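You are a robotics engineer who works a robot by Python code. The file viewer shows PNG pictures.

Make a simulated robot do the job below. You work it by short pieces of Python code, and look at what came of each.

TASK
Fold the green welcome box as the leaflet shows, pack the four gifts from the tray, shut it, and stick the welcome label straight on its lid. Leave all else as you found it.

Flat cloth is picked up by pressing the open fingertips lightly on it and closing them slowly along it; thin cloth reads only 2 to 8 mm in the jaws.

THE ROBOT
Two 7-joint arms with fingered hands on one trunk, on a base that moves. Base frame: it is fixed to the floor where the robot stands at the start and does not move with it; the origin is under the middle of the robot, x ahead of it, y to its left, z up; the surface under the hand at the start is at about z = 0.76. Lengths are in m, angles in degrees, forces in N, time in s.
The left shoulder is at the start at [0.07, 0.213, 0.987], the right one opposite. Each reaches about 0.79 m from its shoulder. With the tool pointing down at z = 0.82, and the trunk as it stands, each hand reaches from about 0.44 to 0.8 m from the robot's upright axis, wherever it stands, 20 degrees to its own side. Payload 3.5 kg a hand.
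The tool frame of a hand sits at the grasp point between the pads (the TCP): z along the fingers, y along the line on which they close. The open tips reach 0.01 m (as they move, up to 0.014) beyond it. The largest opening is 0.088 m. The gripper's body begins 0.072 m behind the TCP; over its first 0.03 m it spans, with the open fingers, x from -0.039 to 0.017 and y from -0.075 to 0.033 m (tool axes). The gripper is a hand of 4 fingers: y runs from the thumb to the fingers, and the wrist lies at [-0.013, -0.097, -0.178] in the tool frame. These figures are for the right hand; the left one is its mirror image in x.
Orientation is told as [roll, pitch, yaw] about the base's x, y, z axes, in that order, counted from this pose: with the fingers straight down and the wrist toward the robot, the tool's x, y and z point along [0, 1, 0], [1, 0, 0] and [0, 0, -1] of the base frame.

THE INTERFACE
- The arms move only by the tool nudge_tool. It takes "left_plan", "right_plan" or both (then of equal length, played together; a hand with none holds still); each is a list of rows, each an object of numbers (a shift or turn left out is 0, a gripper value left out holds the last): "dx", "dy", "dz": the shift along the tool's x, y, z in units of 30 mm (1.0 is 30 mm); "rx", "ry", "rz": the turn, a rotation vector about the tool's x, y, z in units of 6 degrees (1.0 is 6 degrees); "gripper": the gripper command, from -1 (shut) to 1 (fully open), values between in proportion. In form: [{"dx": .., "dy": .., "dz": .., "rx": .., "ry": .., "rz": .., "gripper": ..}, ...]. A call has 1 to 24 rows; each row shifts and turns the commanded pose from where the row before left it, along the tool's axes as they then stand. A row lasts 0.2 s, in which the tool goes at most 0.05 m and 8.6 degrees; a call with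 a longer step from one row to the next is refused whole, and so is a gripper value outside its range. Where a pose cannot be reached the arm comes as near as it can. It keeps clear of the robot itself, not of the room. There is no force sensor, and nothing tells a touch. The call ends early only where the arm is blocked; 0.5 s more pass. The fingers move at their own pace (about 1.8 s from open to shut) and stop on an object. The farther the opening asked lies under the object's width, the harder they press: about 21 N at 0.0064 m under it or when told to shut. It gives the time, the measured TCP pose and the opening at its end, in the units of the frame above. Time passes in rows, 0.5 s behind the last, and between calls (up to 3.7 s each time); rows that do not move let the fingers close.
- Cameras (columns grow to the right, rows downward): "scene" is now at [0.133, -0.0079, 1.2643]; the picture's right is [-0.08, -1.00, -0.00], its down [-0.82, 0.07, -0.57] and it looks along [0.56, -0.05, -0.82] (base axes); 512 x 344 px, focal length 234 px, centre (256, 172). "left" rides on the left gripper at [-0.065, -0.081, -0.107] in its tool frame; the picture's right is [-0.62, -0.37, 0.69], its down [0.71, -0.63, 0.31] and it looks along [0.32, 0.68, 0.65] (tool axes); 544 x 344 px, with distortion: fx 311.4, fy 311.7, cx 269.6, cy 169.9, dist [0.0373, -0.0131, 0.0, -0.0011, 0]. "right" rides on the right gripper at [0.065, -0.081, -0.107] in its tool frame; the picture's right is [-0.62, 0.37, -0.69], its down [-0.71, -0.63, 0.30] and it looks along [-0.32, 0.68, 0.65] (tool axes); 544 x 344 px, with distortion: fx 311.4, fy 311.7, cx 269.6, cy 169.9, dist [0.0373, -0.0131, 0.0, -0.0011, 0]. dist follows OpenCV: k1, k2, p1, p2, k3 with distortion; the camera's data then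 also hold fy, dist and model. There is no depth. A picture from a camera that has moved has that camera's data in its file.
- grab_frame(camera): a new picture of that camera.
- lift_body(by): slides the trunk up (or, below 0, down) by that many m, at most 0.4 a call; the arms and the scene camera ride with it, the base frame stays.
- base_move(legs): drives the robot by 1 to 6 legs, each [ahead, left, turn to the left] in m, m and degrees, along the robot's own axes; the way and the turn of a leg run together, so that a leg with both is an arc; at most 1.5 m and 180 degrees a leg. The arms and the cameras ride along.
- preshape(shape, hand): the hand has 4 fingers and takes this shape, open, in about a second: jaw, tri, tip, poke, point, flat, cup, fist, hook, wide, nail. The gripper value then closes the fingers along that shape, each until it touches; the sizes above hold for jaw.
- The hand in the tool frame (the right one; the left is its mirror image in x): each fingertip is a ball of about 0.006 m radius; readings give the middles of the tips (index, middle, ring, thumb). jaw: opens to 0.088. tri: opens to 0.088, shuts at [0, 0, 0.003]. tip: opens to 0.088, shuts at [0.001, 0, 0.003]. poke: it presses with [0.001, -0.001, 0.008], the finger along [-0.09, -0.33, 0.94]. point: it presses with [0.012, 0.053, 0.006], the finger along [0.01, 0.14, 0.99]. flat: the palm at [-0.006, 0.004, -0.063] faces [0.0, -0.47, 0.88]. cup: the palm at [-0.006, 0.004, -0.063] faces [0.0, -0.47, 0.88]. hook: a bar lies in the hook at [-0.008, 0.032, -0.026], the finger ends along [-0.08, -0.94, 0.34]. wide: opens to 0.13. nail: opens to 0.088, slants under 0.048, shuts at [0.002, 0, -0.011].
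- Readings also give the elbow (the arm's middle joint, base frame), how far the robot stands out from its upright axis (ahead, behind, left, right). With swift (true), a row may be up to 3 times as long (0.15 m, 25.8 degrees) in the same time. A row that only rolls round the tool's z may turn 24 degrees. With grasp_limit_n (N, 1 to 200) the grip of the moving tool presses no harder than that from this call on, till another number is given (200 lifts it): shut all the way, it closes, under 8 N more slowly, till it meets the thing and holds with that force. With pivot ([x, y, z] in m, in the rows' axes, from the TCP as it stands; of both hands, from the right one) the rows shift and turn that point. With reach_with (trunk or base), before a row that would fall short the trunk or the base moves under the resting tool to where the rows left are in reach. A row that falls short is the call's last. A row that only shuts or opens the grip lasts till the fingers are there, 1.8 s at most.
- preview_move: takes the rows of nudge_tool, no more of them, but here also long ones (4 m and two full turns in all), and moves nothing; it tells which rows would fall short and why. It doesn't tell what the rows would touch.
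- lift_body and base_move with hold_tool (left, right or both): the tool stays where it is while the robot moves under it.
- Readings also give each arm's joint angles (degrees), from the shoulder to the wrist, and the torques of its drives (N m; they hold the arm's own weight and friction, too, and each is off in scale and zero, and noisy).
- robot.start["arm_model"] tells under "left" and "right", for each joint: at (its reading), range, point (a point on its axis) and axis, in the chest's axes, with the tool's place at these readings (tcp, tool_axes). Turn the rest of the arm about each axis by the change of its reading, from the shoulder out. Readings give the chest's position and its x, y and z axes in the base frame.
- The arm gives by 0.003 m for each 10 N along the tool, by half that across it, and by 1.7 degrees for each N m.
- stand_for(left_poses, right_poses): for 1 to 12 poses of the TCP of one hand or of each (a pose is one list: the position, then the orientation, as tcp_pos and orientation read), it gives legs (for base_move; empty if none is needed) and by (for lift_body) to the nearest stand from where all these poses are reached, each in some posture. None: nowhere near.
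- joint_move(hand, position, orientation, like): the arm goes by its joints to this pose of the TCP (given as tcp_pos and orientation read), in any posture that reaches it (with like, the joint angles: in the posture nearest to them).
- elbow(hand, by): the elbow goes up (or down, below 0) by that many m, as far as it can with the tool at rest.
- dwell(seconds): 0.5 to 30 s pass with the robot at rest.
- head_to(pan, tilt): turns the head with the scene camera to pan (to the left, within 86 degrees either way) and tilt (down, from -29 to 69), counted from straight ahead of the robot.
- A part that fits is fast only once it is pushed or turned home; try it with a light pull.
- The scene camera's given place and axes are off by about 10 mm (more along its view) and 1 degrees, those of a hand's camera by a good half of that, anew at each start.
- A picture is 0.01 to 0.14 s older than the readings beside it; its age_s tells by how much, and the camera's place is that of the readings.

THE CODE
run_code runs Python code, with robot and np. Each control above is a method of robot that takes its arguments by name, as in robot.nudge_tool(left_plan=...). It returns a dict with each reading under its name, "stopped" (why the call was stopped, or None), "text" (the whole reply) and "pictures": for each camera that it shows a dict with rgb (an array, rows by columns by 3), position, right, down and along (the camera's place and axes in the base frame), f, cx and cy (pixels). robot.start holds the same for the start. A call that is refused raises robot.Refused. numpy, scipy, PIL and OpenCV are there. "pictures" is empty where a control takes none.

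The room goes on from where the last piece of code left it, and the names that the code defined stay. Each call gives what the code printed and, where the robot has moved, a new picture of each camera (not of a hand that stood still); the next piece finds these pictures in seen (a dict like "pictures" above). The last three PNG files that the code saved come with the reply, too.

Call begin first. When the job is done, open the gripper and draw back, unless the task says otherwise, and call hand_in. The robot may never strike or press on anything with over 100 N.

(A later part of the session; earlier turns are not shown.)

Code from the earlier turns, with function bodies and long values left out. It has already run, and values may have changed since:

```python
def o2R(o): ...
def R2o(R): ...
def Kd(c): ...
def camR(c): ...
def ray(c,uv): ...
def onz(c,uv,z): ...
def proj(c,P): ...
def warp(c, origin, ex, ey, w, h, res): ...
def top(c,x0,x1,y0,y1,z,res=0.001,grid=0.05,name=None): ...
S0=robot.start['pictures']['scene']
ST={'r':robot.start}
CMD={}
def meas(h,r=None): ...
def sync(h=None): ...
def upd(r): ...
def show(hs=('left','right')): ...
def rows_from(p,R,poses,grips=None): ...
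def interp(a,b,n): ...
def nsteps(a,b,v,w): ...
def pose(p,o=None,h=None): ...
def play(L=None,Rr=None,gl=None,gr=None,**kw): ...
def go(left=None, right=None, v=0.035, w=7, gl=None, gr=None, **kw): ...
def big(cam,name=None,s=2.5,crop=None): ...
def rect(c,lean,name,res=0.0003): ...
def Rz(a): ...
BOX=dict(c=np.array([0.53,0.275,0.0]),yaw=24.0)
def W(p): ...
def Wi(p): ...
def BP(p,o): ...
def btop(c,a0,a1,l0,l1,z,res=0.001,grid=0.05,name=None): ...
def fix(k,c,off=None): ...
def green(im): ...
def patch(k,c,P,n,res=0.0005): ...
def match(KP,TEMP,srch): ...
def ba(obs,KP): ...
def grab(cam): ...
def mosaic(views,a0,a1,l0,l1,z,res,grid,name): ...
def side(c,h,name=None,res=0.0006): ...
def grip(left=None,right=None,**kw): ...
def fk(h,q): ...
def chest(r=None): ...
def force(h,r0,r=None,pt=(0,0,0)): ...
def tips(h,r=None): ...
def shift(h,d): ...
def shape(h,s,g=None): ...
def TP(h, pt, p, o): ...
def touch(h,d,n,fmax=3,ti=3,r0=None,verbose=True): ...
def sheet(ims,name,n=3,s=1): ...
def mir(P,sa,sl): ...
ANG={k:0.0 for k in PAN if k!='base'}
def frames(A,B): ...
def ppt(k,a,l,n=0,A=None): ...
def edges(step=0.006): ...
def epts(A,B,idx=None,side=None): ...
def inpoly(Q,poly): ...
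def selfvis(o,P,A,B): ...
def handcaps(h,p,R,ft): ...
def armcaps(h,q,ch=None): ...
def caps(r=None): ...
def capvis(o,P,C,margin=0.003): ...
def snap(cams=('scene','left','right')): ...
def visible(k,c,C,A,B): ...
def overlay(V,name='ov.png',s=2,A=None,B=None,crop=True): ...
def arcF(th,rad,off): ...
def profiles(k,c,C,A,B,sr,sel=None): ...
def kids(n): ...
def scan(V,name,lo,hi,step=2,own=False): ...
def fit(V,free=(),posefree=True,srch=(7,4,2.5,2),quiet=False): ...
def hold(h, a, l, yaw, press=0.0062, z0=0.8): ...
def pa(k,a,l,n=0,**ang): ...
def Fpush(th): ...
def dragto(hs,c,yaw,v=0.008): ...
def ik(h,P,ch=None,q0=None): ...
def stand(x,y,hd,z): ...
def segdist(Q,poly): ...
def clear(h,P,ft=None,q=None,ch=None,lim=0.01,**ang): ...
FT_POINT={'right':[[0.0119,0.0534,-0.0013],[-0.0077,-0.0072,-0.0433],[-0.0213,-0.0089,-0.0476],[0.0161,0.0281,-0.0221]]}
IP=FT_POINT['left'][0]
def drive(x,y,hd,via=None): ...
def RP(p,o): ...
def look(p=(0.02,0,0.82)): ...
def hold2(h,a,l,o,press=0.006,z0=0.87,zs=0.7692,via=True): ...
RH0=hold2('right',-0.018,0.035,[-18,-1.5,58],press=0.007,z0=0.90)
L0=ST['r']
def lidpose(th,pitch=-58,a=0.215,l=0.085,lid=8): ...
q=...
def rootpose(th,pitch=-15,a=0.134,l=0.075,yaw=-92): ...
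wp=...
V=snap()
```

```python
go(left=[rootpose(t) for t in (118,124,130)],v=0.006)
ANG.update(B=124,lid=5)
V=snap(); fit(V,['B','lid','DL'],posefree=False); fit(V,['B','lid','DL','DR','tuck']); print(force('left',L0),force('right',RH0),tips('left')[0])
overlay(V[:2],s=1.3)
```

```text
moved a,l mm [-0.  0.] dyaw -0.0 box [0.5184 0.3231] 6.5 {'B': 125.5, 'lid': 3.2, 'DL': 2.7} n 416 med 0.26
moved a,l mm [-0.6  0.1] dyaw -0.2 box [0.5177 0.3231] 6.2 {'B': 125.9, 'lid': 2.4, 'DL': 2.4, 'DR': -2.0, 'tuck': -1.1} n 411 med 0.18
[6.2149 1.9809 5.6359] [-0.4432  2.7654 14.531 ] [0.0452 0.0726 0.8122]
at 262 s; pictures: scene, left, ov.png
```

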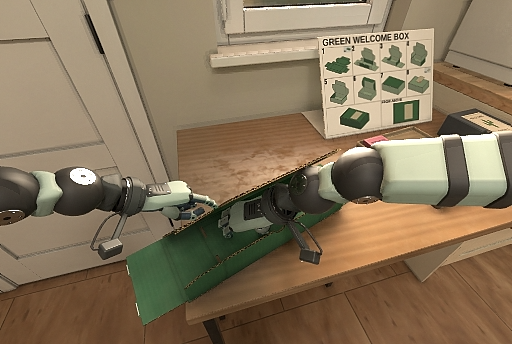

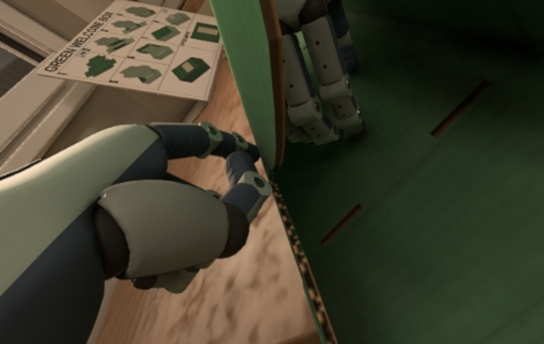

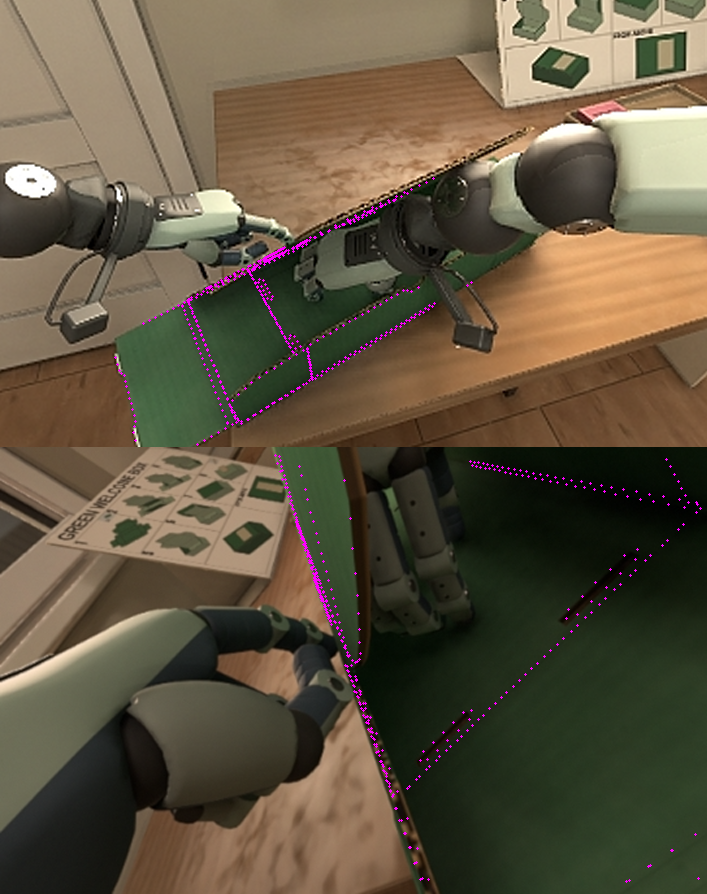

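```python
go(left=[rootpose(t) for t in (134,)],v=0.004)
ANG.update(B=130,lid=0)
V=snap(); fit(V,['B','lid','DL'],posefree=False); print(force('left',L0),force('right',RH0),tips('left')[0])
go(left=[rootpose(t) for t in (124,114,104,94,84,74,62)],v=0.005)
ANG.update(B=86,lid=0,DL=0,DR=0,tuck=0)
V=snap(); fit(V,['B','lid','DL'],posefree=False); fit(V,['B','lid','DL','DR','tuck','eBL','eBR']); overlay(V[:2],s=1.3)
```

```text
moved a,l mm [-0.  0.] dyaw -0.0 box [0.5177 0.3231] 6.2 {'B': 128.5, 'lid': 1.3, 'DL': 1.8} n 587 med 0.32
[8.3302 0.8246 5.6627] [-0.294   2.9616 14.0579] [0.0415 0.073  0.8099]
moved a,l mm [-0.  0.] dyaw 0.0 box [0.5177 0.3231] 6.2 {'B': 86.7, 'lid': 1.8, 'DL': 6.0} n 537 med 0.20
moved a,l mm [-0.2  0.2] dyaw -0.1 box [0.5175 0.3233] 6.2 {'B': 86.9, 'lid': 1.9, 'DL': 5.4, 'DR': -1.7, 'tuck': -2.0, 'eBL': -0.5, 'eBR': -1.9} n 539 med 0.18
at 267 s; pictures: scene, left, ov.png
```

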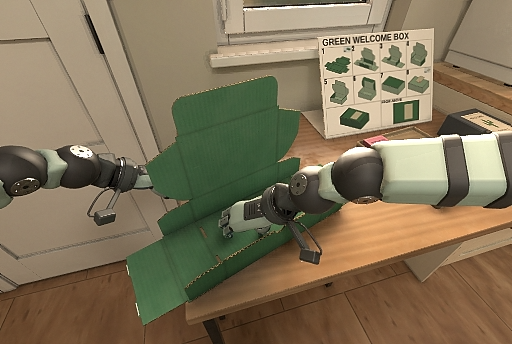

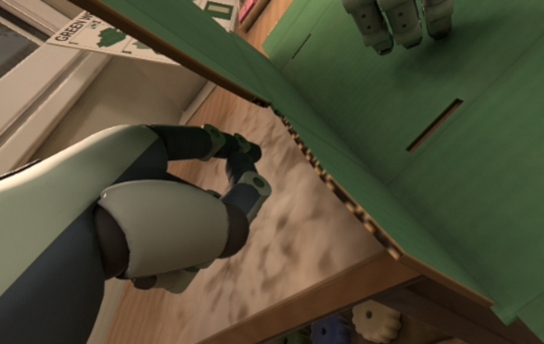

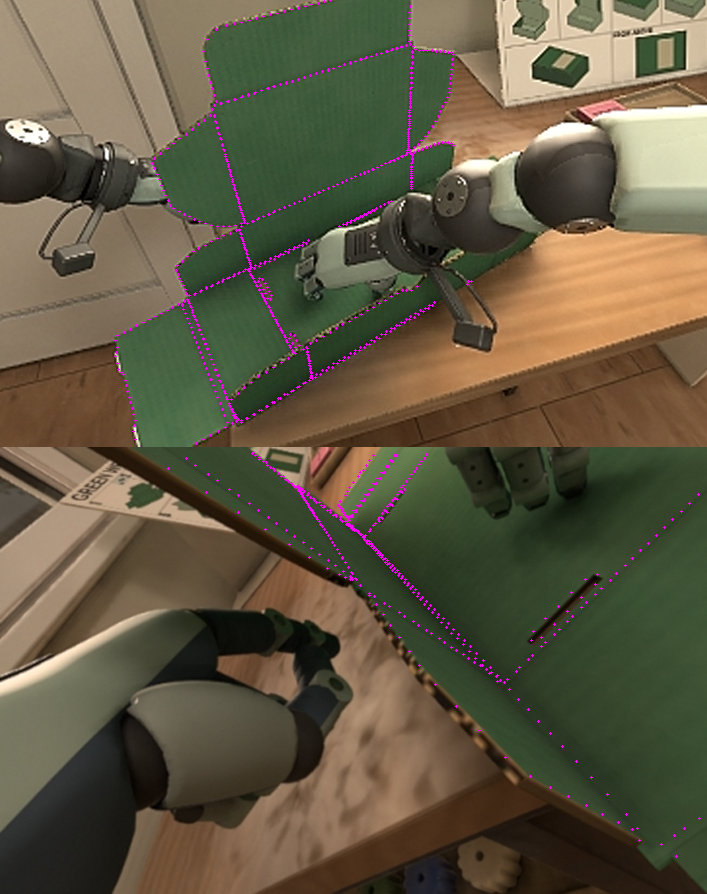

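```python
ANG.update(DR=0,tuck=0,eBL=0,eBR=0,lid=1)
go(right=shift('right',[0,0,0.015]),v=0.01)
RH0=hold2('right',-0.01,-0.025,[-10,-1,58],press=0.006,via=False)
def earpose(h,k,th,o,r=0.054,z=0.040):
    sa=-1 if k[1]=='F' else 1; sl=1 if k[2]=='L' else -1
    return TP(h,FT_POINT[h][0],pa(k,sa*(0.074+z),sl*(0.1125+r),-0.008,**{k:th}),o)
def chk(h,items,lim=0.012):
    q=ST['r'][h+'_joint angles']
    for P,ang in items:
        q,e=ik(h,P,None,q); print(ang,q.round(0),round(e,1),clear(h,P,q=q,lim=lim,**ang))
def oBL(th): return [0,-12,-92+max(0,th-30)*0.25]
chk('left',[(earpose('left','eBL',t,oBL(t)),{'eBL':t}) for t in (0,30,60,90,110,135)])
```

```text
hold [-2.4  0.9 13.9] [[0.0024, 0.0041, 0.769], [0.0135, -0.0025, 0.7723], [0.0263, -0.008, 0.7782], [-0.0288, -0.0553, 0.7708]]
{'eBL': 0} [135.  69.  54. 115.  38. -27. -92.] 0.0 {'eBL': ('i2', 0)}
{'eBL': 30} [136.  71.  55. 121.  39. -24. -89.] 0.0 {'eBL': ('i2', 0)}
{'eBL': 60} [138.  71.  56. 131.  39. -12. -76.] 0.0 {'eBL': ('i2', 0)}
{'eBL': 90} [138.  64.  58. 137.  39.  -1. -61.] 0.0 {'eBL': ('i2', 0)}
{'eBL': 110} [137.  58.  59. 138.  40.   6. -52.] 0.0 {'eBL': ('i2', 0)}
{'eBL': 135} [136.  50.  60. 136.  41.  12. -41.] 0.0 {'eBL': ('i2', 0)}
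at 271 s; pictures: scene, right
```

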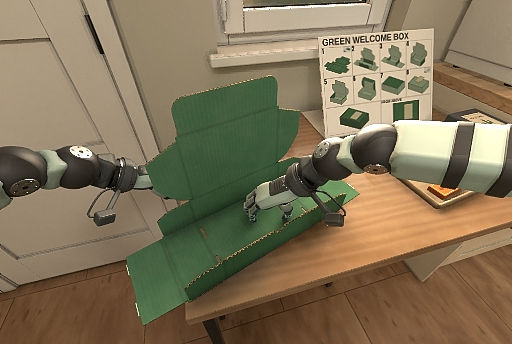

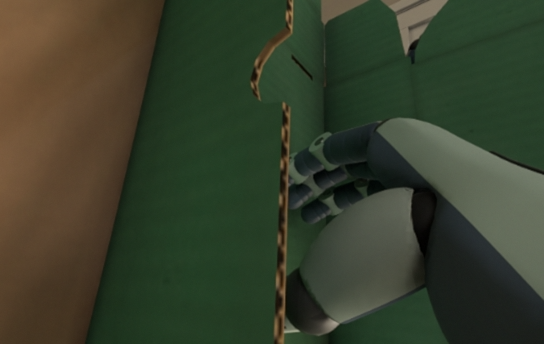

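```python
go(left=[TP('left',IP,[0.112,0.165,0.805],oBL(0)),earpose('left','eBL',-5,oBL(0))],v=0.015)
go(left=[earpose('left','eBL',t,oBL(t)) for t in (10,25,40,55,70,85,100,112,125)],v=0.008,w=4)
ANG['eBL']=122
V=snap(); fit(V,['eBL','B','lid']); overlay(V,'a.png',s=1.3); print(tips('left')[0],ppt('eBL',0.114,0.1665,-0.008))
go(left=[earpose('left','eBL',t,oBL(t)) for t in (112,100,88,76,62)],v=0.005,w=4)
V=snap(); print(scan(V,'eBL',60,110)); fit(V,['eBL','B','lid']); overlay(V,s=1.3)
```

```text
moved a,l mm [0.4 0.1] dyaw 0.1 box [0.5179 0.3234] 6.3 {'eBL': 126.2, 'B': 85.9, 'lid': 0.3} n 531 med 0.22
[0.027  0.0876 0.8006] [0.0287 0.0871 0.8048]
86.0
moved a,l mm [ 0.3 -0.7] dyaw 0.1 box [0.5182 0.3227] 6.3 {'eBL': 85.9, 'B': 83.4, 'lid': 0.2} n 675 med 0.23
at 282 s; pictures: scene, left, a.png, ov.png
```

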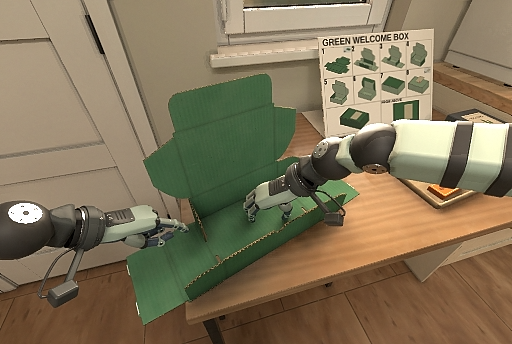

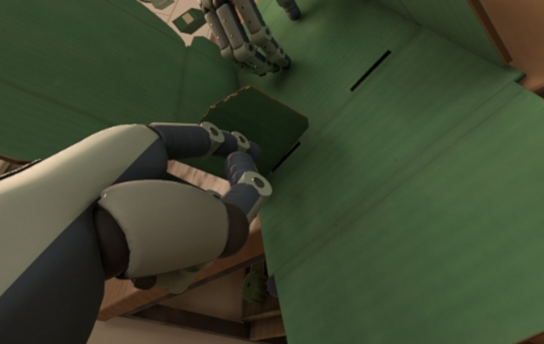

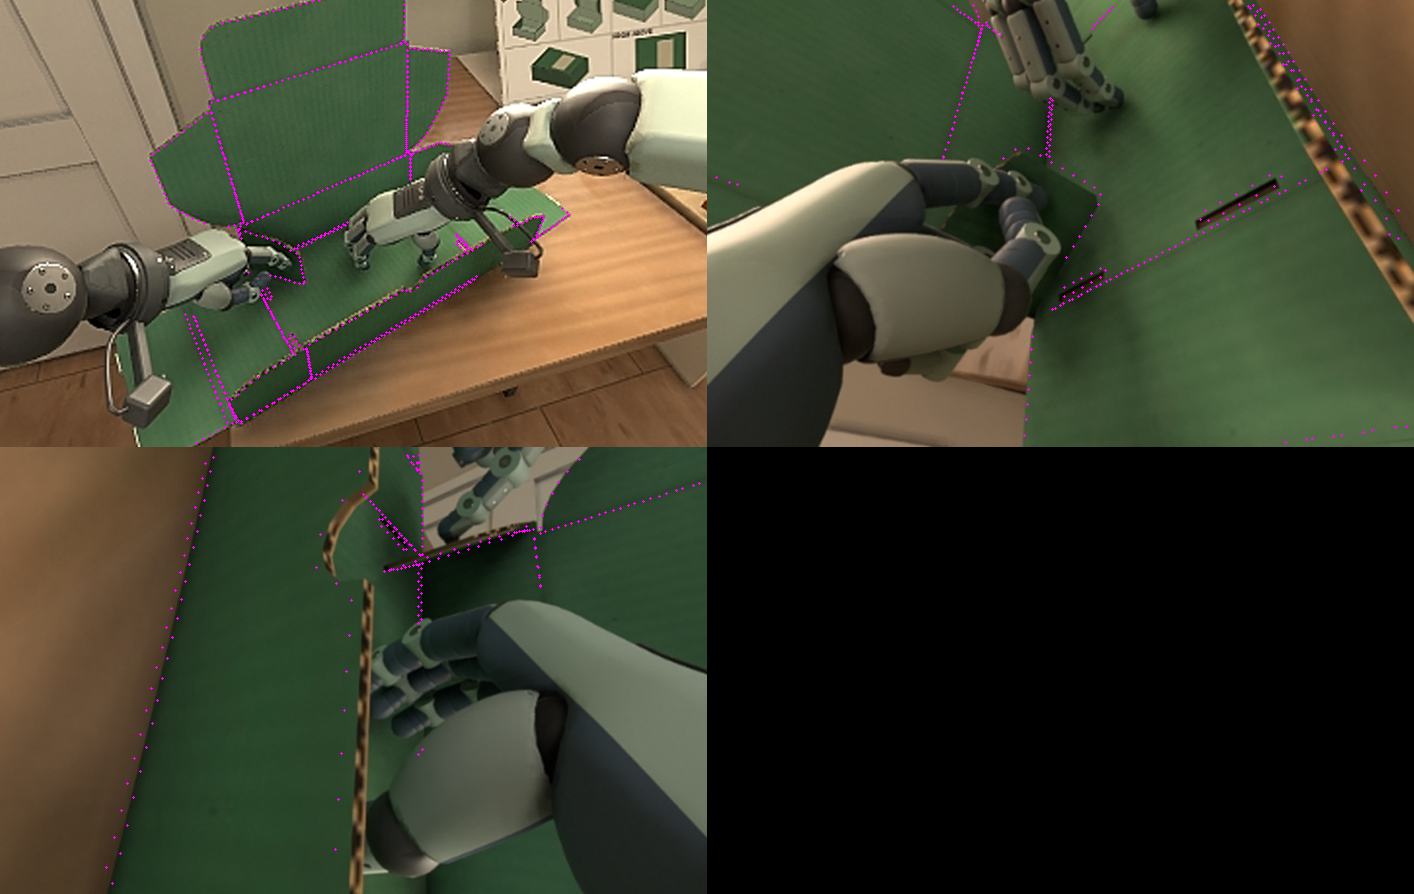

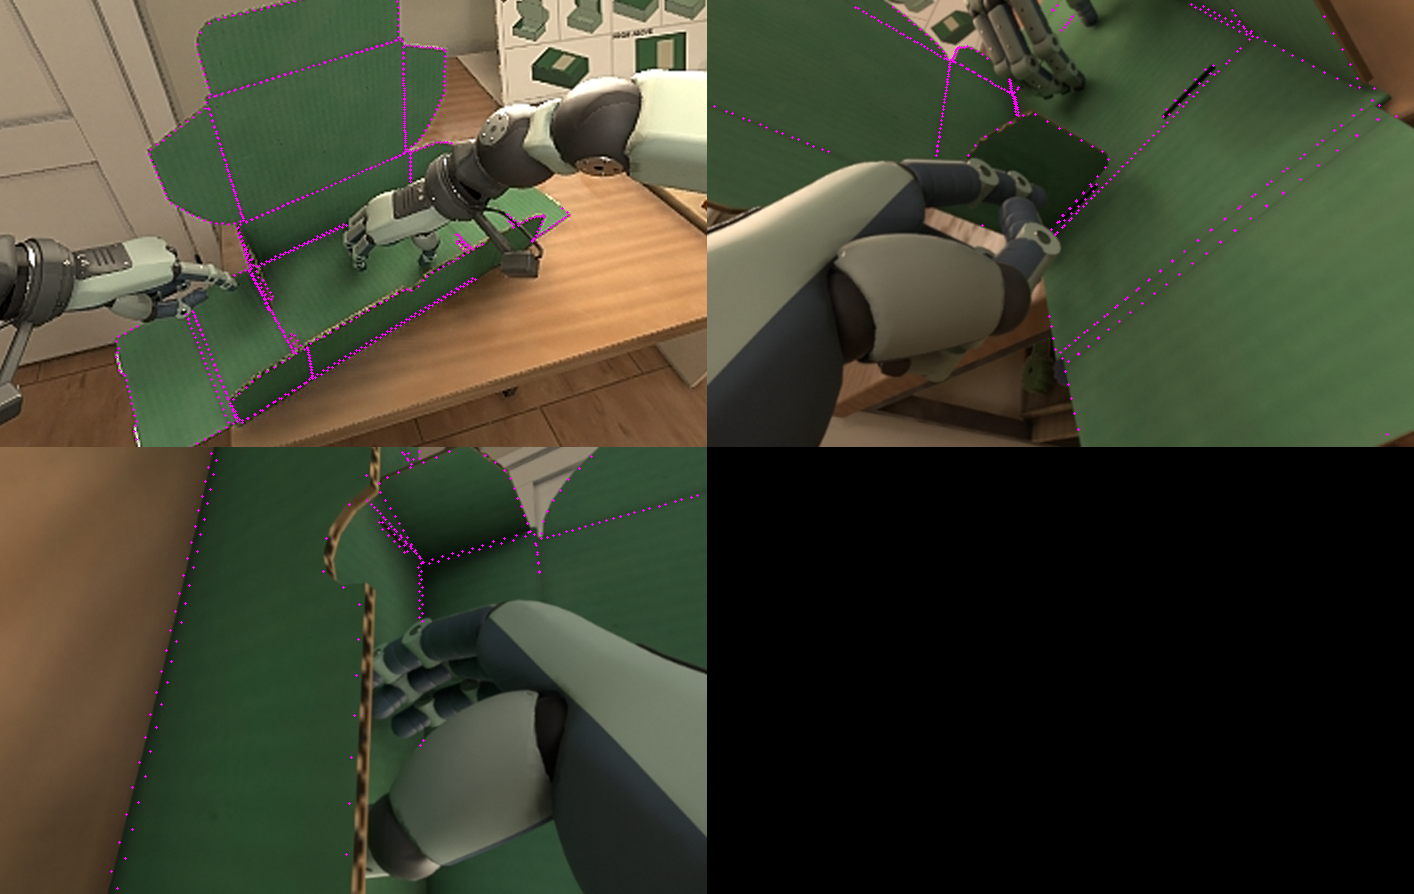

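```python
def oFL(th): return [0,-5,-45-th*0.35]
chk('left',[(earpose('left','eFL',t,oFL(t)),{'eFL':t}) for t in (-10,30,60,90,110,130)])
```

```text
{'eFL': -10} [170.  12.  64. 144.  43. -25.  26.] 47.6 {'eFL': ('i2', 1)}
{'eFL': 30} [168.  34.  43. 144.  35. -16. -13.] 37.4 {'eFL': ('i2', 1)}
{'eFL': 60} [165.  45.  38. 144.  32.  -8. -32.] 16.8 {'eFL': ('i2', 0)}
{'eFL': 90} [160.  47.  38. 142.  28.  -3. -45.] 0.0 {'eFL': ('i2', 0)}
{'eFL': 110} [155.  45.  39. 136.  24.  -7. -53.] 0.0 {'eFL': ('i2', 0)}
{'eFL': 130} [151.  42.  40. 131.  20. -12. -59.] 0.0 {'eFL': ('i2', 0), 'eBL': ('r1', 6)}
at 282 s; pictures: none, as the robot has not moved
```

```python
go(right=shift('right',[0,0,0.11]),left=shift('left',[0.0,0.04,0.10]),v=0.02)
go(right=RP([0.45,-0.20,0.97],[0,0,35]),left=RP([0.43,0.20,0.97],[0,0,-35]))
print(Wi(CMD['left'][0]),Wi(CMD['right'][0]))
V=snap(); fit(V,['F','B','eBL','lid'])
drive(-0.025,0.27,6,via=[(-0.02,0.55,-15)])
look((0.0,0,0.84))
V=snap(); fit(V,['F','B','eBL','lid','DL','DR','tuck','eBR']); overlay(V,s=1.3)
```

```text
[0.0711 0.2229 0.97  ] [-0.1043 -0.1371  0.97  ]
moved a,l mm [-0.7  0.5] dyaw -0.1 box [0.5175 0.3231] 6.3 {'F': 87.6, 'B': 82.9, 'eBL': 84.7, 'lid': 0.2} n 995 med 0.17
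[-0.0261, 0.2736, 5.8]
moved a,l mm [0.3 0.5] dyaw 0.1 box [0.5178 0.3237] 6.3 {'F': 87.5, 'B': 82.8, 'eBL': 87.2, 'lid': 1.6, 'DL': 1.1, 'DR': -1.3, 'tuck': -3.2, 'eBR': 0.1} n 1131 med 0.18
at 291 s; pictures: scene, right, left, ov.png
```

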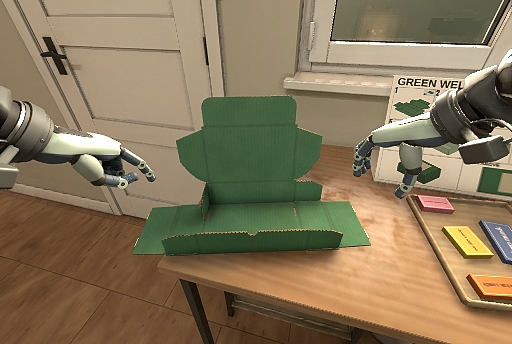

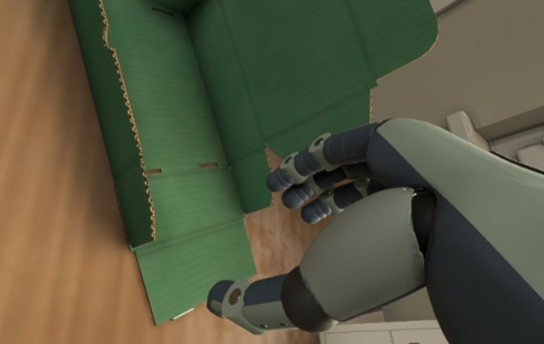

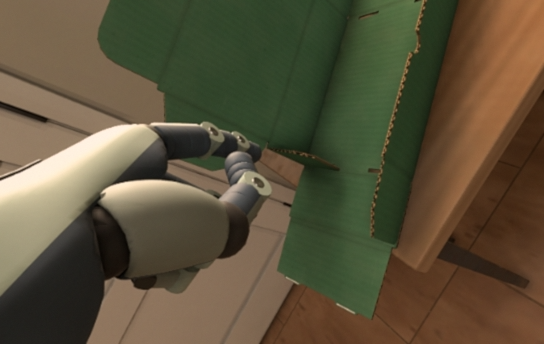

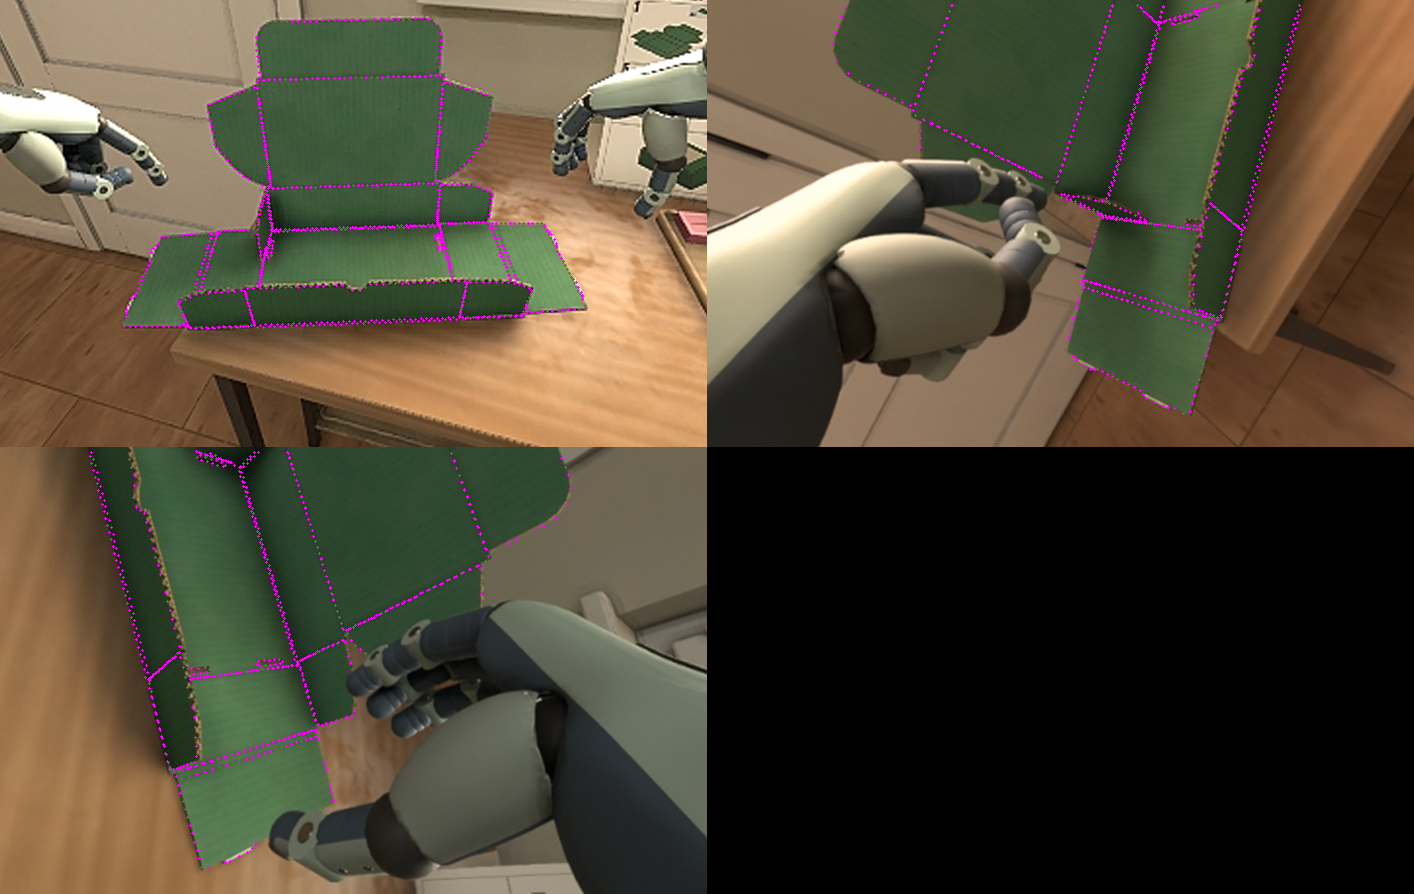

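```python
ANG.update(DL=1,DR=0,tuck=0,eBR=0,lid=0.8)
def oFL(th): return [0,-3,-45-th*0.3]
chk('left',[(earpose('left','eFL',t,oFL(t)),{'eFL':t}) for t in (-10,30,60,90,110,130)])
chk('right',[(BP([-0.005,-0.03,z],[0,-1,65]),{}) for z in (0.9,0.772)],lim=0.02)
RH0=hold2('right',-0.005,-0.03,[0,-1,65],press=0.005,z0=0.90)
```

```text
{'eFL': -10} [141.  69.  60. 130.  54. -10. -64.] 0.0 {'eFL': ('i2', 1)}
{'eFL': 30} [135.  62.  58. 114.  48. -21. -82.] 0.0 {'eFL': ('i2', 1)}
{'eFL': 60} [131.  54.  58. 102.  44. -30. -90.] 0.0 {'eFL': ('i2', 0)}
{'eFL': 90} [127.  46.  58.  93.  41. -38. -97.] 0.0 {'eFL': ('i2', 0)}
{'eFL': 110} [ 125.   42.   58.   89.   39.  -42. -100.] 0.0 {'eFL': ('i2', 0)}
{'eFL': 130} [ 124.   38.   58.   87.   38.  -46. -103.] 0.0 {'eFL': ('i2', 0), 'eBL': ('r1', 11)}
{} [133.  22.  63.  78.  41. -41. -75.] 0.0 {}
{} [121.  26.  60.  90.  32. -25. -76.] 0.0 {'base': ('t2', -2), 'table': ('t2', 1)}
hold [0.4 0.7 8. ] [[0.0032, 0.0038, 0.7683], [0.0157, -0.0028, 0.77], [0.0298, -0.007, 0.7734], [-0.0213, -0.0597, 0.77]]
at 297 s; pictures: scene, right
```

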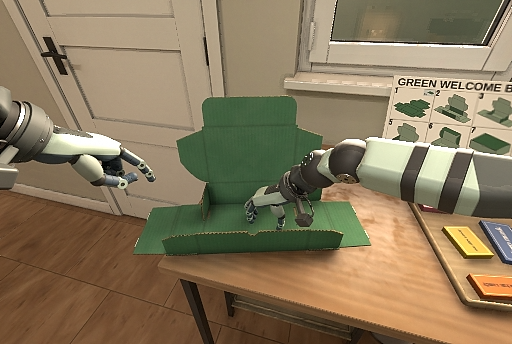

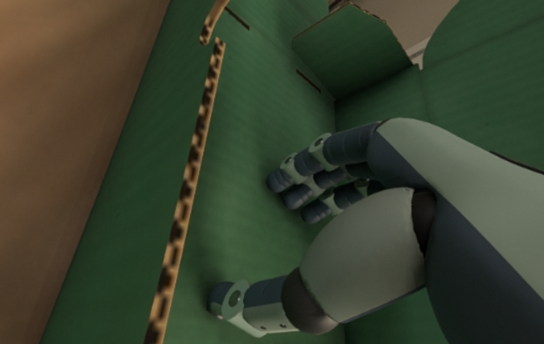

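```python
def foldear(h,k,of,top=127,pre=None):
    P=earpose(h,k,-12,of(-12))
    go(**{h:(pre or [])+[(P[0]+[0,0,0.07],P[1])]}); go(**{h:P},v=0.015)
    go(**{h:[earpose(h,k,t,of(t)) for t in (0,12,25,40,55,70,85,100,112,top-5)]},v=0.008,w=4)
    ANG[k]=top-5
    V=snap(); fit(V,[k,k[1]])
    cmd=top-5+np.clip(top-ANG[k],0,12)
    go(**{h:earpose(h,k,cmd,of(cmd))},v=0.004); ANG[k]=top
    V=snap(); fit(V,[k,k[1]]); overlay(V,'a.png',s=1.0)
    go(**{h:[earpose(h,k,t,of(t)) for t in (112,100,88,76,62)]},v=0.005,w=4)
    V=snap(); print(scan(V,k,66,104)); fit(V,[k,'F','B']); overlay(V,s=1.3)
foldear('left','eFL',oFL)
```

```text
moved a,l mm [1.4 0.3] dyaw -0.3 box [0.5192 0.3241] 6.1 {'eFL': 122.8, 'F': 90.6} n 666 med 0.29
moved a,l mm [-0.1  0. ] dyaw -0.0 box [0.519  0.3242] 6.0 {'eFL': 122.8, 'F': 90.0} n 682 med 0.35
88.0
moved a,l mm [ 0.1 -0.8] dyaw 0.1 box [0.5192 0.3234] 6.2 {'eFL': 86.4, 'F': 90.2, 'B': 83.4} n 694 med 0.21
at 310 s; pictures: scene, left, a.png, ov.png
```

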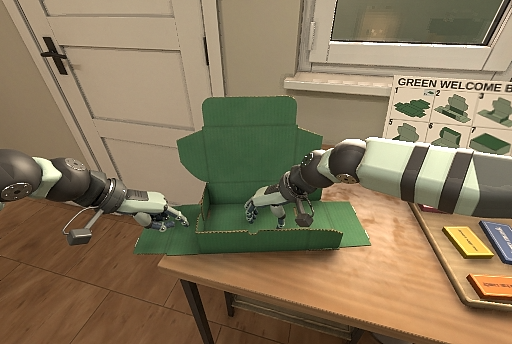

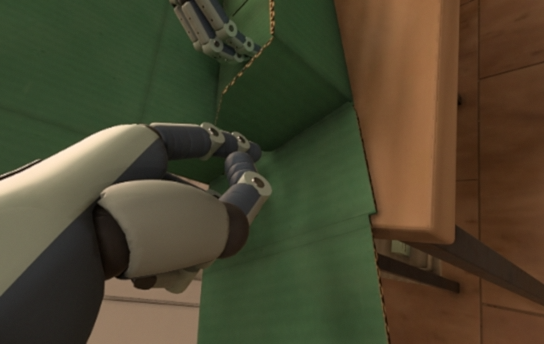

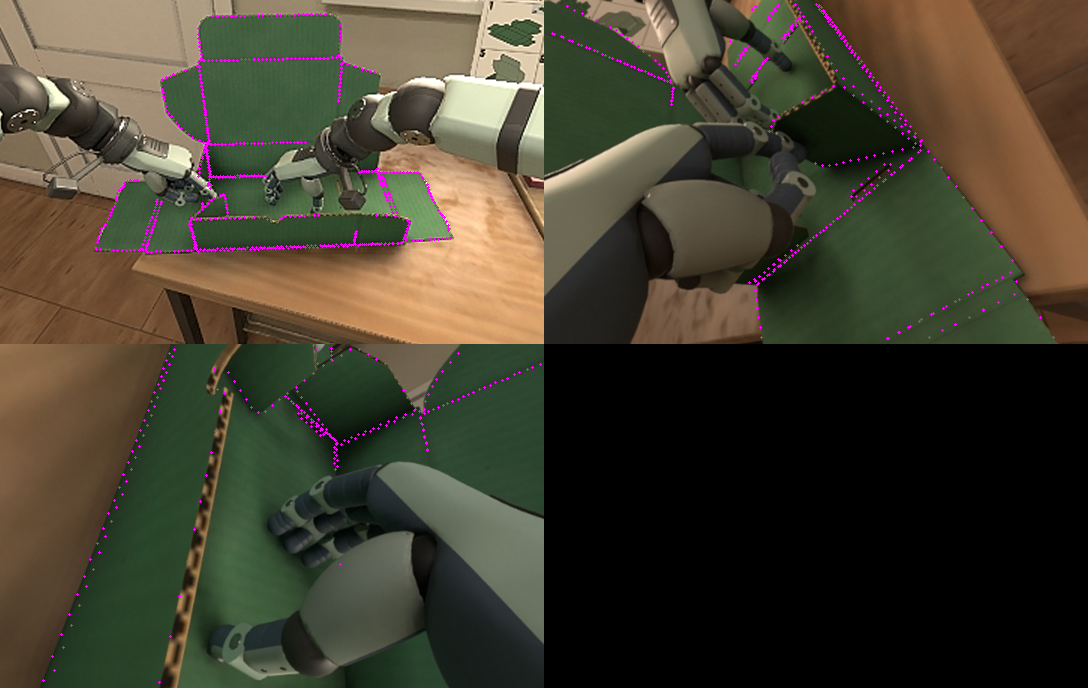

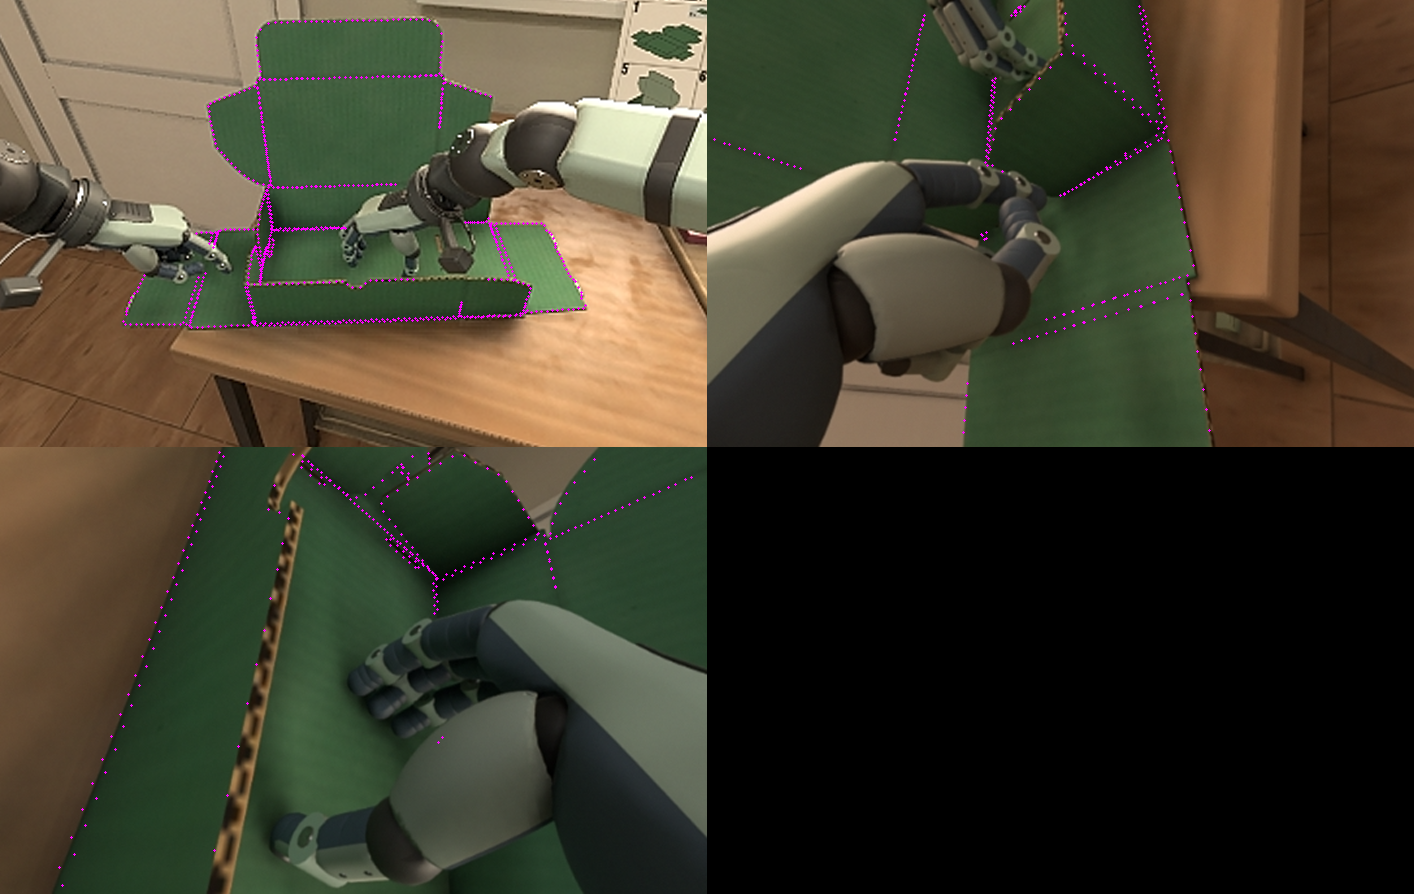

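```python
go(right=shift('right',[0,0,0.12]),left=shift('left',[0.0,0.02,0.11]),v=0.02)
go(right=BP([-0.13,-0.22,0.92],[0,0,45]))
shape('left','jaw',0.25); shape('right','point')
chk('left',[(BP([-0.005,0.02,z],[0,-1,-65]),{}) for z in (0.9,0.772)],lim=0.02)
def oFR(th): return [0,-3,45+th*0.3]
chk('right',[(earpose('right','eFR',t,oFR(t)),{'eFR':t}) for t in (-10,30,60,90,110,130)])
LH0=hold2('left',-0.005,0.02,[0,-1,-65],press=0.006,z0=0.90)
foldear('right','eFR',oFR,top=125)
```

```text
{} [130.  20.  70.  76.  47. -38. -77.] 0.0 {}
{} [117.  24.  67.  88.  39. -22. -77.] 0.0 {'base': ('t2', -2), 'table': ('t2', 1)}
{'eFR': -10} [145.  69.  54. 128.  52. -12. -67.] 0.0 {'eFR': ('i2', -1)}
{'eFR': 30} [138.  62.  52. 111.  45. -24. -84.] 0.0 {'eFR': ('i2', -2)}
{'eFR': 60} [133.  53.  52. 100.  40. -33. -92.] 0.0 {'eFR': ('i2', -2)}
{'eFR': 90} [129.  46.  53.  92.  37. -41. -97.] 0.0 {'eFR': ('i2', -2)}
{'eFR': 110} [ 127.   41.   53.   88.   35.  -45. -100.] 0.0 {'eFR': ('i2', -2)}
{'eFR': 130} [ 126.   38.   53.   85.   34.  -49. -103.] 0.0 {'eFR': ('i2', -2)}
hold [-0.2  1.2  7.6] [[0.0046, -0.0122, 0.7688], [0.0168, -0.0063, 0.7692], [0.031, -0.0016, 0.7717], [-0.0195, 0.0516, 0.7705]]
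moved a,l mm [0.3 0.5] dyaw 0.1 box [0.5194 0.3239] 6.3 {'eFR': 119.4, 'F': 89.9} n 632 med 0.29
moved a,l mm [0.2 0. ] dyaw 0.1 box [0.5197 0.3239] 6.4 {'eFR': 125.3, 'F': 90.1} n 641 med 0.28
82.0
moved a,l mm [-0.4 -0.5] dyaw -0.1 box [0.5193 0.3234] 6.3 {'eFR': 83.4, 'F': 91.4, 'B': 82.5} n 665 med 0.23
at 336 s; pictures: scene, right, left, a.png, ov.png
```

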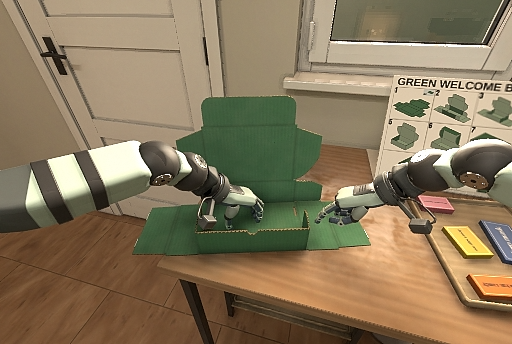

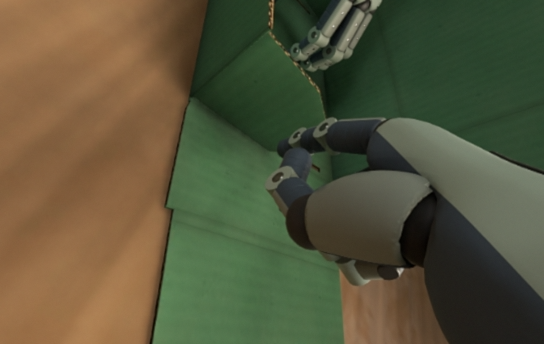

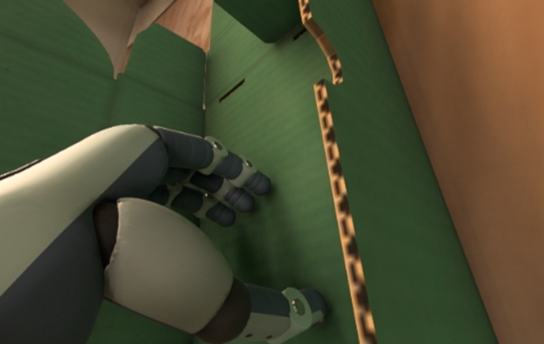

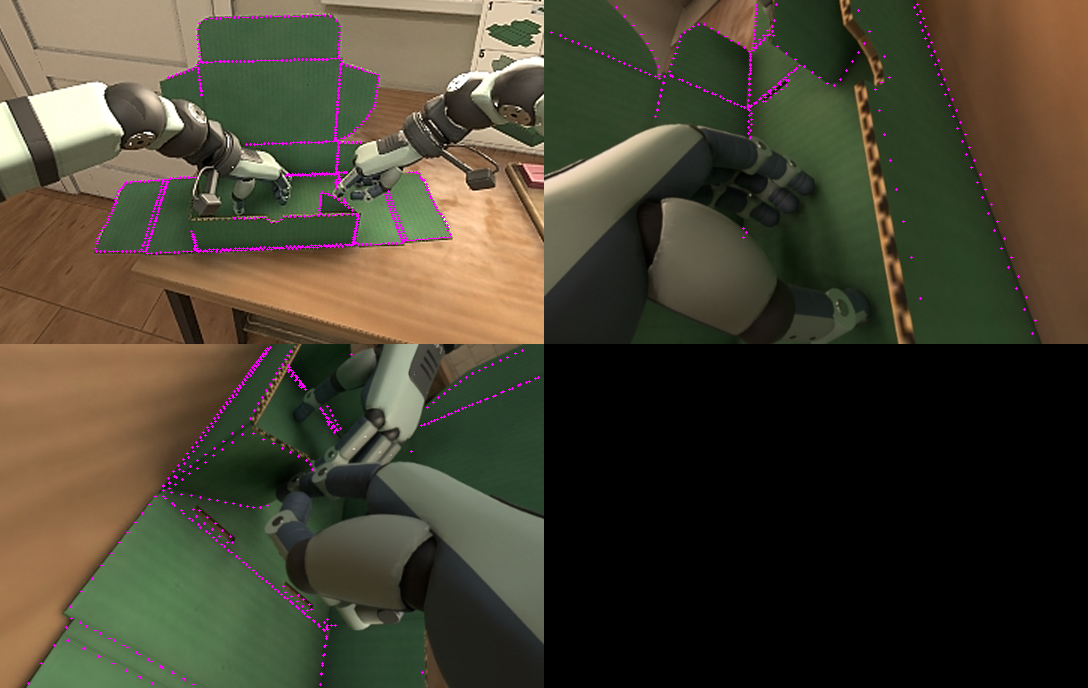

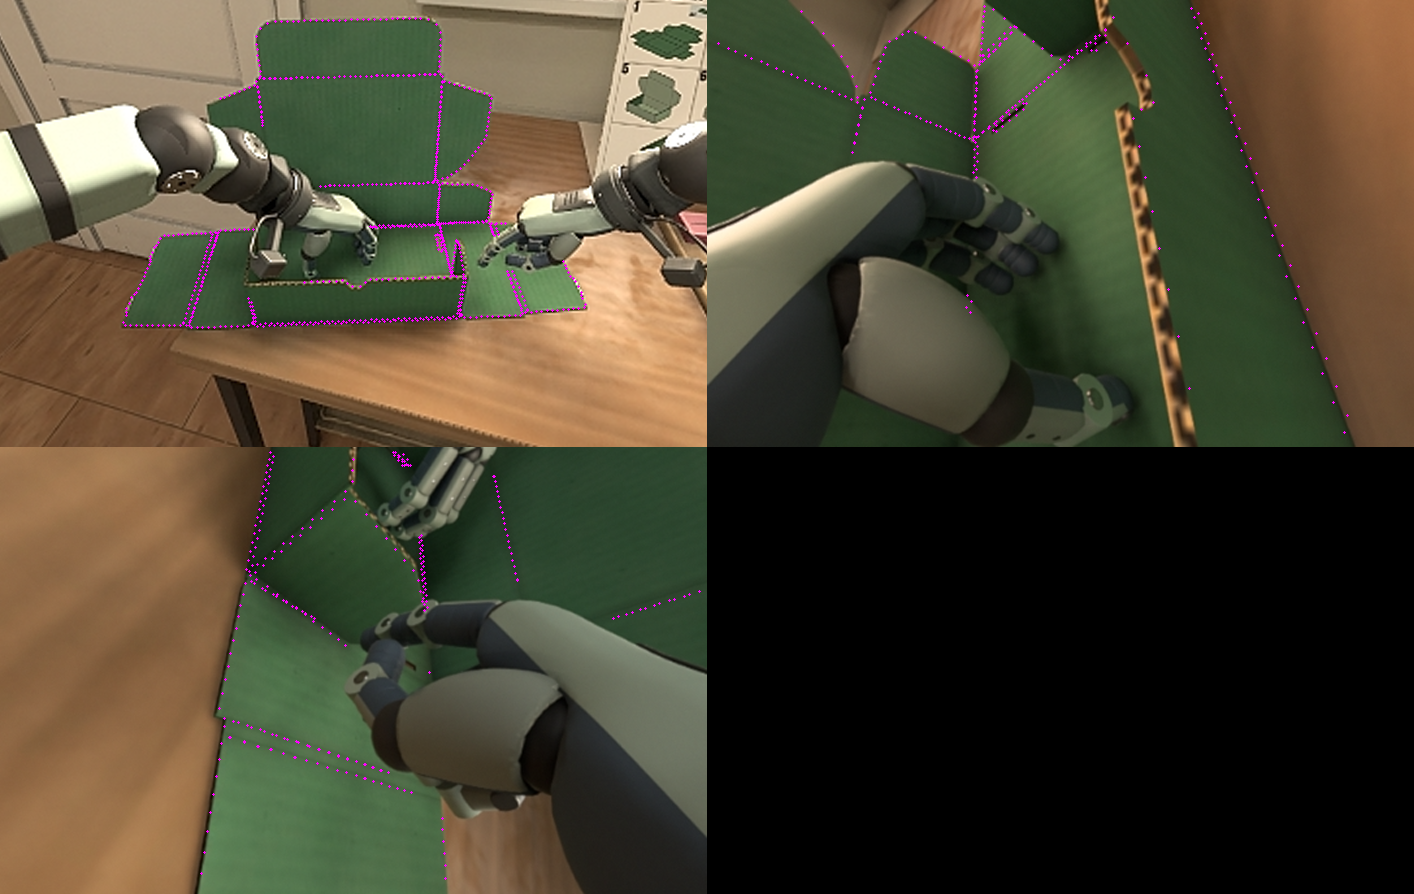

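```python
LB=onz(fix('scene',S0),[[716/3,330/3],[1146/3,351/3]],0.76); print(LB,[Wi(p) for p in LB])
def leafd(h,P,q,ch=None):
    C=handcaps(h,P[0],P[1],ST['r'][h+'_fingertips'])+armcaps(h,q,ch)
    pts=np.concatenate([a+(b-a)*np.linspace(0,1,8)[:,None] for a,b,r in C]); rad=np.repeat([c[2] for c in C],8)
    a,b=LB[0,:2],LB[1,:2]; t=np.clip((pts[:,:2]-a)@(b-a)/((b-a)@(b-a)),0,1)
    return round(1000*(np.hypot(np.linalg.norm(a+t[:,None]*(b-a)-pts[:,:2],axis=1),np.maximum(pts[:,2]-1.07,0))-rad).min())
def chk(h,items,lim=0.012,ch=None):
    q=ST['r'][h+'_joint angles']
    for P,ang in items:
        q,e=ik(h,P,ch,q); print(ang,q.round(0),round(e,1),clear(h,P,q=q,ch=ch,lim=lim,**ang),'leaf',leafd(h,P,q,ch))
def oBR(th): return [0,-12,85-max(0,th-30)*0.2]
it=[(earpose('right','eBR',t,oBR(t)),{'eBR':t}) for t in (-12,30,60,90,130)]
chk('right',it)
chk('right',it,ch=stand(0.03,0.20,18,0.907))
```

```text
[[ 0.7106 -0.0223  0.76  ]
 [ 0.6321 -0.4474  0.76  ]] [array([ 0.1524, -0.3646,  0.76  ]), array([ 0.0279, -0.7785,  0.76  ])]
{'eBR': -12} [ 98.  18.  47.  11.   0. -91. -94.] 6.8 {'eBR': ('i2', -4)} leaf 14
{'eBR': 30} [111.  30.  42.  44.   1. -78. -94.] 0.0 {'eBR': ('i2', 0)} leaf 38
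{'eBR': 60} [121.  37.  39.  67.   6. -62. -92.] 0.0 {'eBR': ('i2', 0)} leaf 83
{'eBR': 90} [127.  40.  40.  80.   9. -49. -88.] 0.0 {'eBR': ('i2', 0)} leaf 120
{'eBR': 130} [128.  39.  42.  88.  11. -36. -80.] 0.0 {'eBR': ('i2', 0)} leaf 155
{'eBR': -12} [ 123.   50.   47.   73.   29.  -57. -109.] 0.0 {'eBR': ('i2', -4)} leaf 0
{'eBR': 30} [ 129.   56.   47.   86.   32.  -51. -109.] 0.0 {'eBR': ('i2', 0)} leaf 38
{'eBR': 60} [ 133.   63.   49.   99.   34.  -39. -101.] 0.0 {'eBR': ('i2', 0)} leaf 83
{'eBR': 90} [134.  64.  51. 108.  34. -28. -91.] 0.0 {'eBR': ('i2', 0)} leaf 120
{'eBR': 130} [132.  60.  53. 114.  32. -16. -79.] 0.0 {'eBR': ('i2', 0)} leaf 155
at 336 s; pictures: none, as the robot has not moved
```

```python
def oBR(th): return [0,0,68]
it=[(earpose('right','eBR',t,oBR(t)),{'eBR':t}) for t in (-12,0,30,60,90,130)]
P=it[0][0]
chk('right',[((P[0]+[0,0,0.04],P[1]),{}),((P[0]+Rz(BOX['yaw'])@[0,-0.035,0.0],P[1]),{})]+it)
```

```text
{} [120.  21.  37.  42.  23. -71. -93.] 0.0 {} leaf 54
{} [116.  25.  36.  41.  20. -70. -96.] 0.0 {} leaf 41
{'eBR': -12} [117.  24.  38.  46.  22. -65. -94.] 0.0 {'eBR': ('i2', -6)} leaf 54
{'eBR': 0} [120.  26.  39.  52.  23. -62. -95.] 0.0 {'eBR': ('i2', -4)} leaf 63
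{'eBR': 30} [126.  32.  39.  65.  25. -56. -94.] 0.0 {'eBR': ('i2', 0)} leaf 89
{'eBR': 60} [130.  34.  40.  75.  27. -51. -92.] 0.0 {'eBR': ('i2', 0)} leaf 117
{'eBR': 90} [131.  34.  43.  80.  27. -47. -89.] 0.0 {'eBR': ('i2', 0)} leaf 139
{'eBR': 130} [129.  30.  45.  79.  27. -45. -86.] 0.0 {'eBR': ('i2', 0)} leaf 154
at 336 s; pictures: none, as the robot has not moved
```

```python
IPR=FT_POINT['right'][0]
h,k,of='right','eBR',oBR
go(right=[TP(h,IPR,[-0.01,-0.17,0.83],of(0)),TP(h,IPR,[0.05,-0.205,0.82],of(0)),TP(h,IPR,[0.105,-0.205,0.808],of(0)),earpose(h,k,-22,of(0))],v=0.02)
show(['right'])
go(**{h:[earpose(h,k,t,of(t)) for t in (-10,0,12,25,40,55,70,85,100,112,121)]},v=0.008,w=4)
ANG[k]=120
V=snap(); fit(V,[k,k[1]])
cmd=121+np.clip(127-ANG[k],0,12)
go(**{h:earpose(h,k,cmd,of(cmd))},v=0.004); ANG[k]=127
V=snap(); fit(V,[k,k[1]])
go(**{h:[earpose(h,k,t,of(t)) for t in (112,100,88,76,62)]},v=0.005,w=4)
V=snap(); print(scan(V,k,66,104)); fit(V,[k,'F','B']); overlay(V,s=1.3)
```

```text
right p [0.6399 0.1224 0.7941] o [0.0, 0.0, 74.4] gap 0.0 err [ 0.0002  0.0006 -0.0022] rerr [0.  0.  0.1] q [114.3, 21.0, 43.9, 39.4, 33.5, -66.0, -103.8]
moved a,l mm [-0.   0.3] dyaw -0.0 box [0.5193 0.3237] 6.3 {'eBR': 122.7, 'B': 88.1} n 624 med 0.32
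moved a,l mm [-0.4 -0.2] dyaw 0.1 box [0.519  0.3235] 6.4 {'eBR': 125.1, 'B': 88.0} n 600 med 0.33
84.0
moved a,l mm [ 0.7 -0.2] dyaw -0.0 box [0.5197 0.3233] 6.4 {'eBR': 84.7, 'F': 90.6, 'B': 85.8} n 692 med 0.21
at 349 s; pictures: scene, right, ov.png
```

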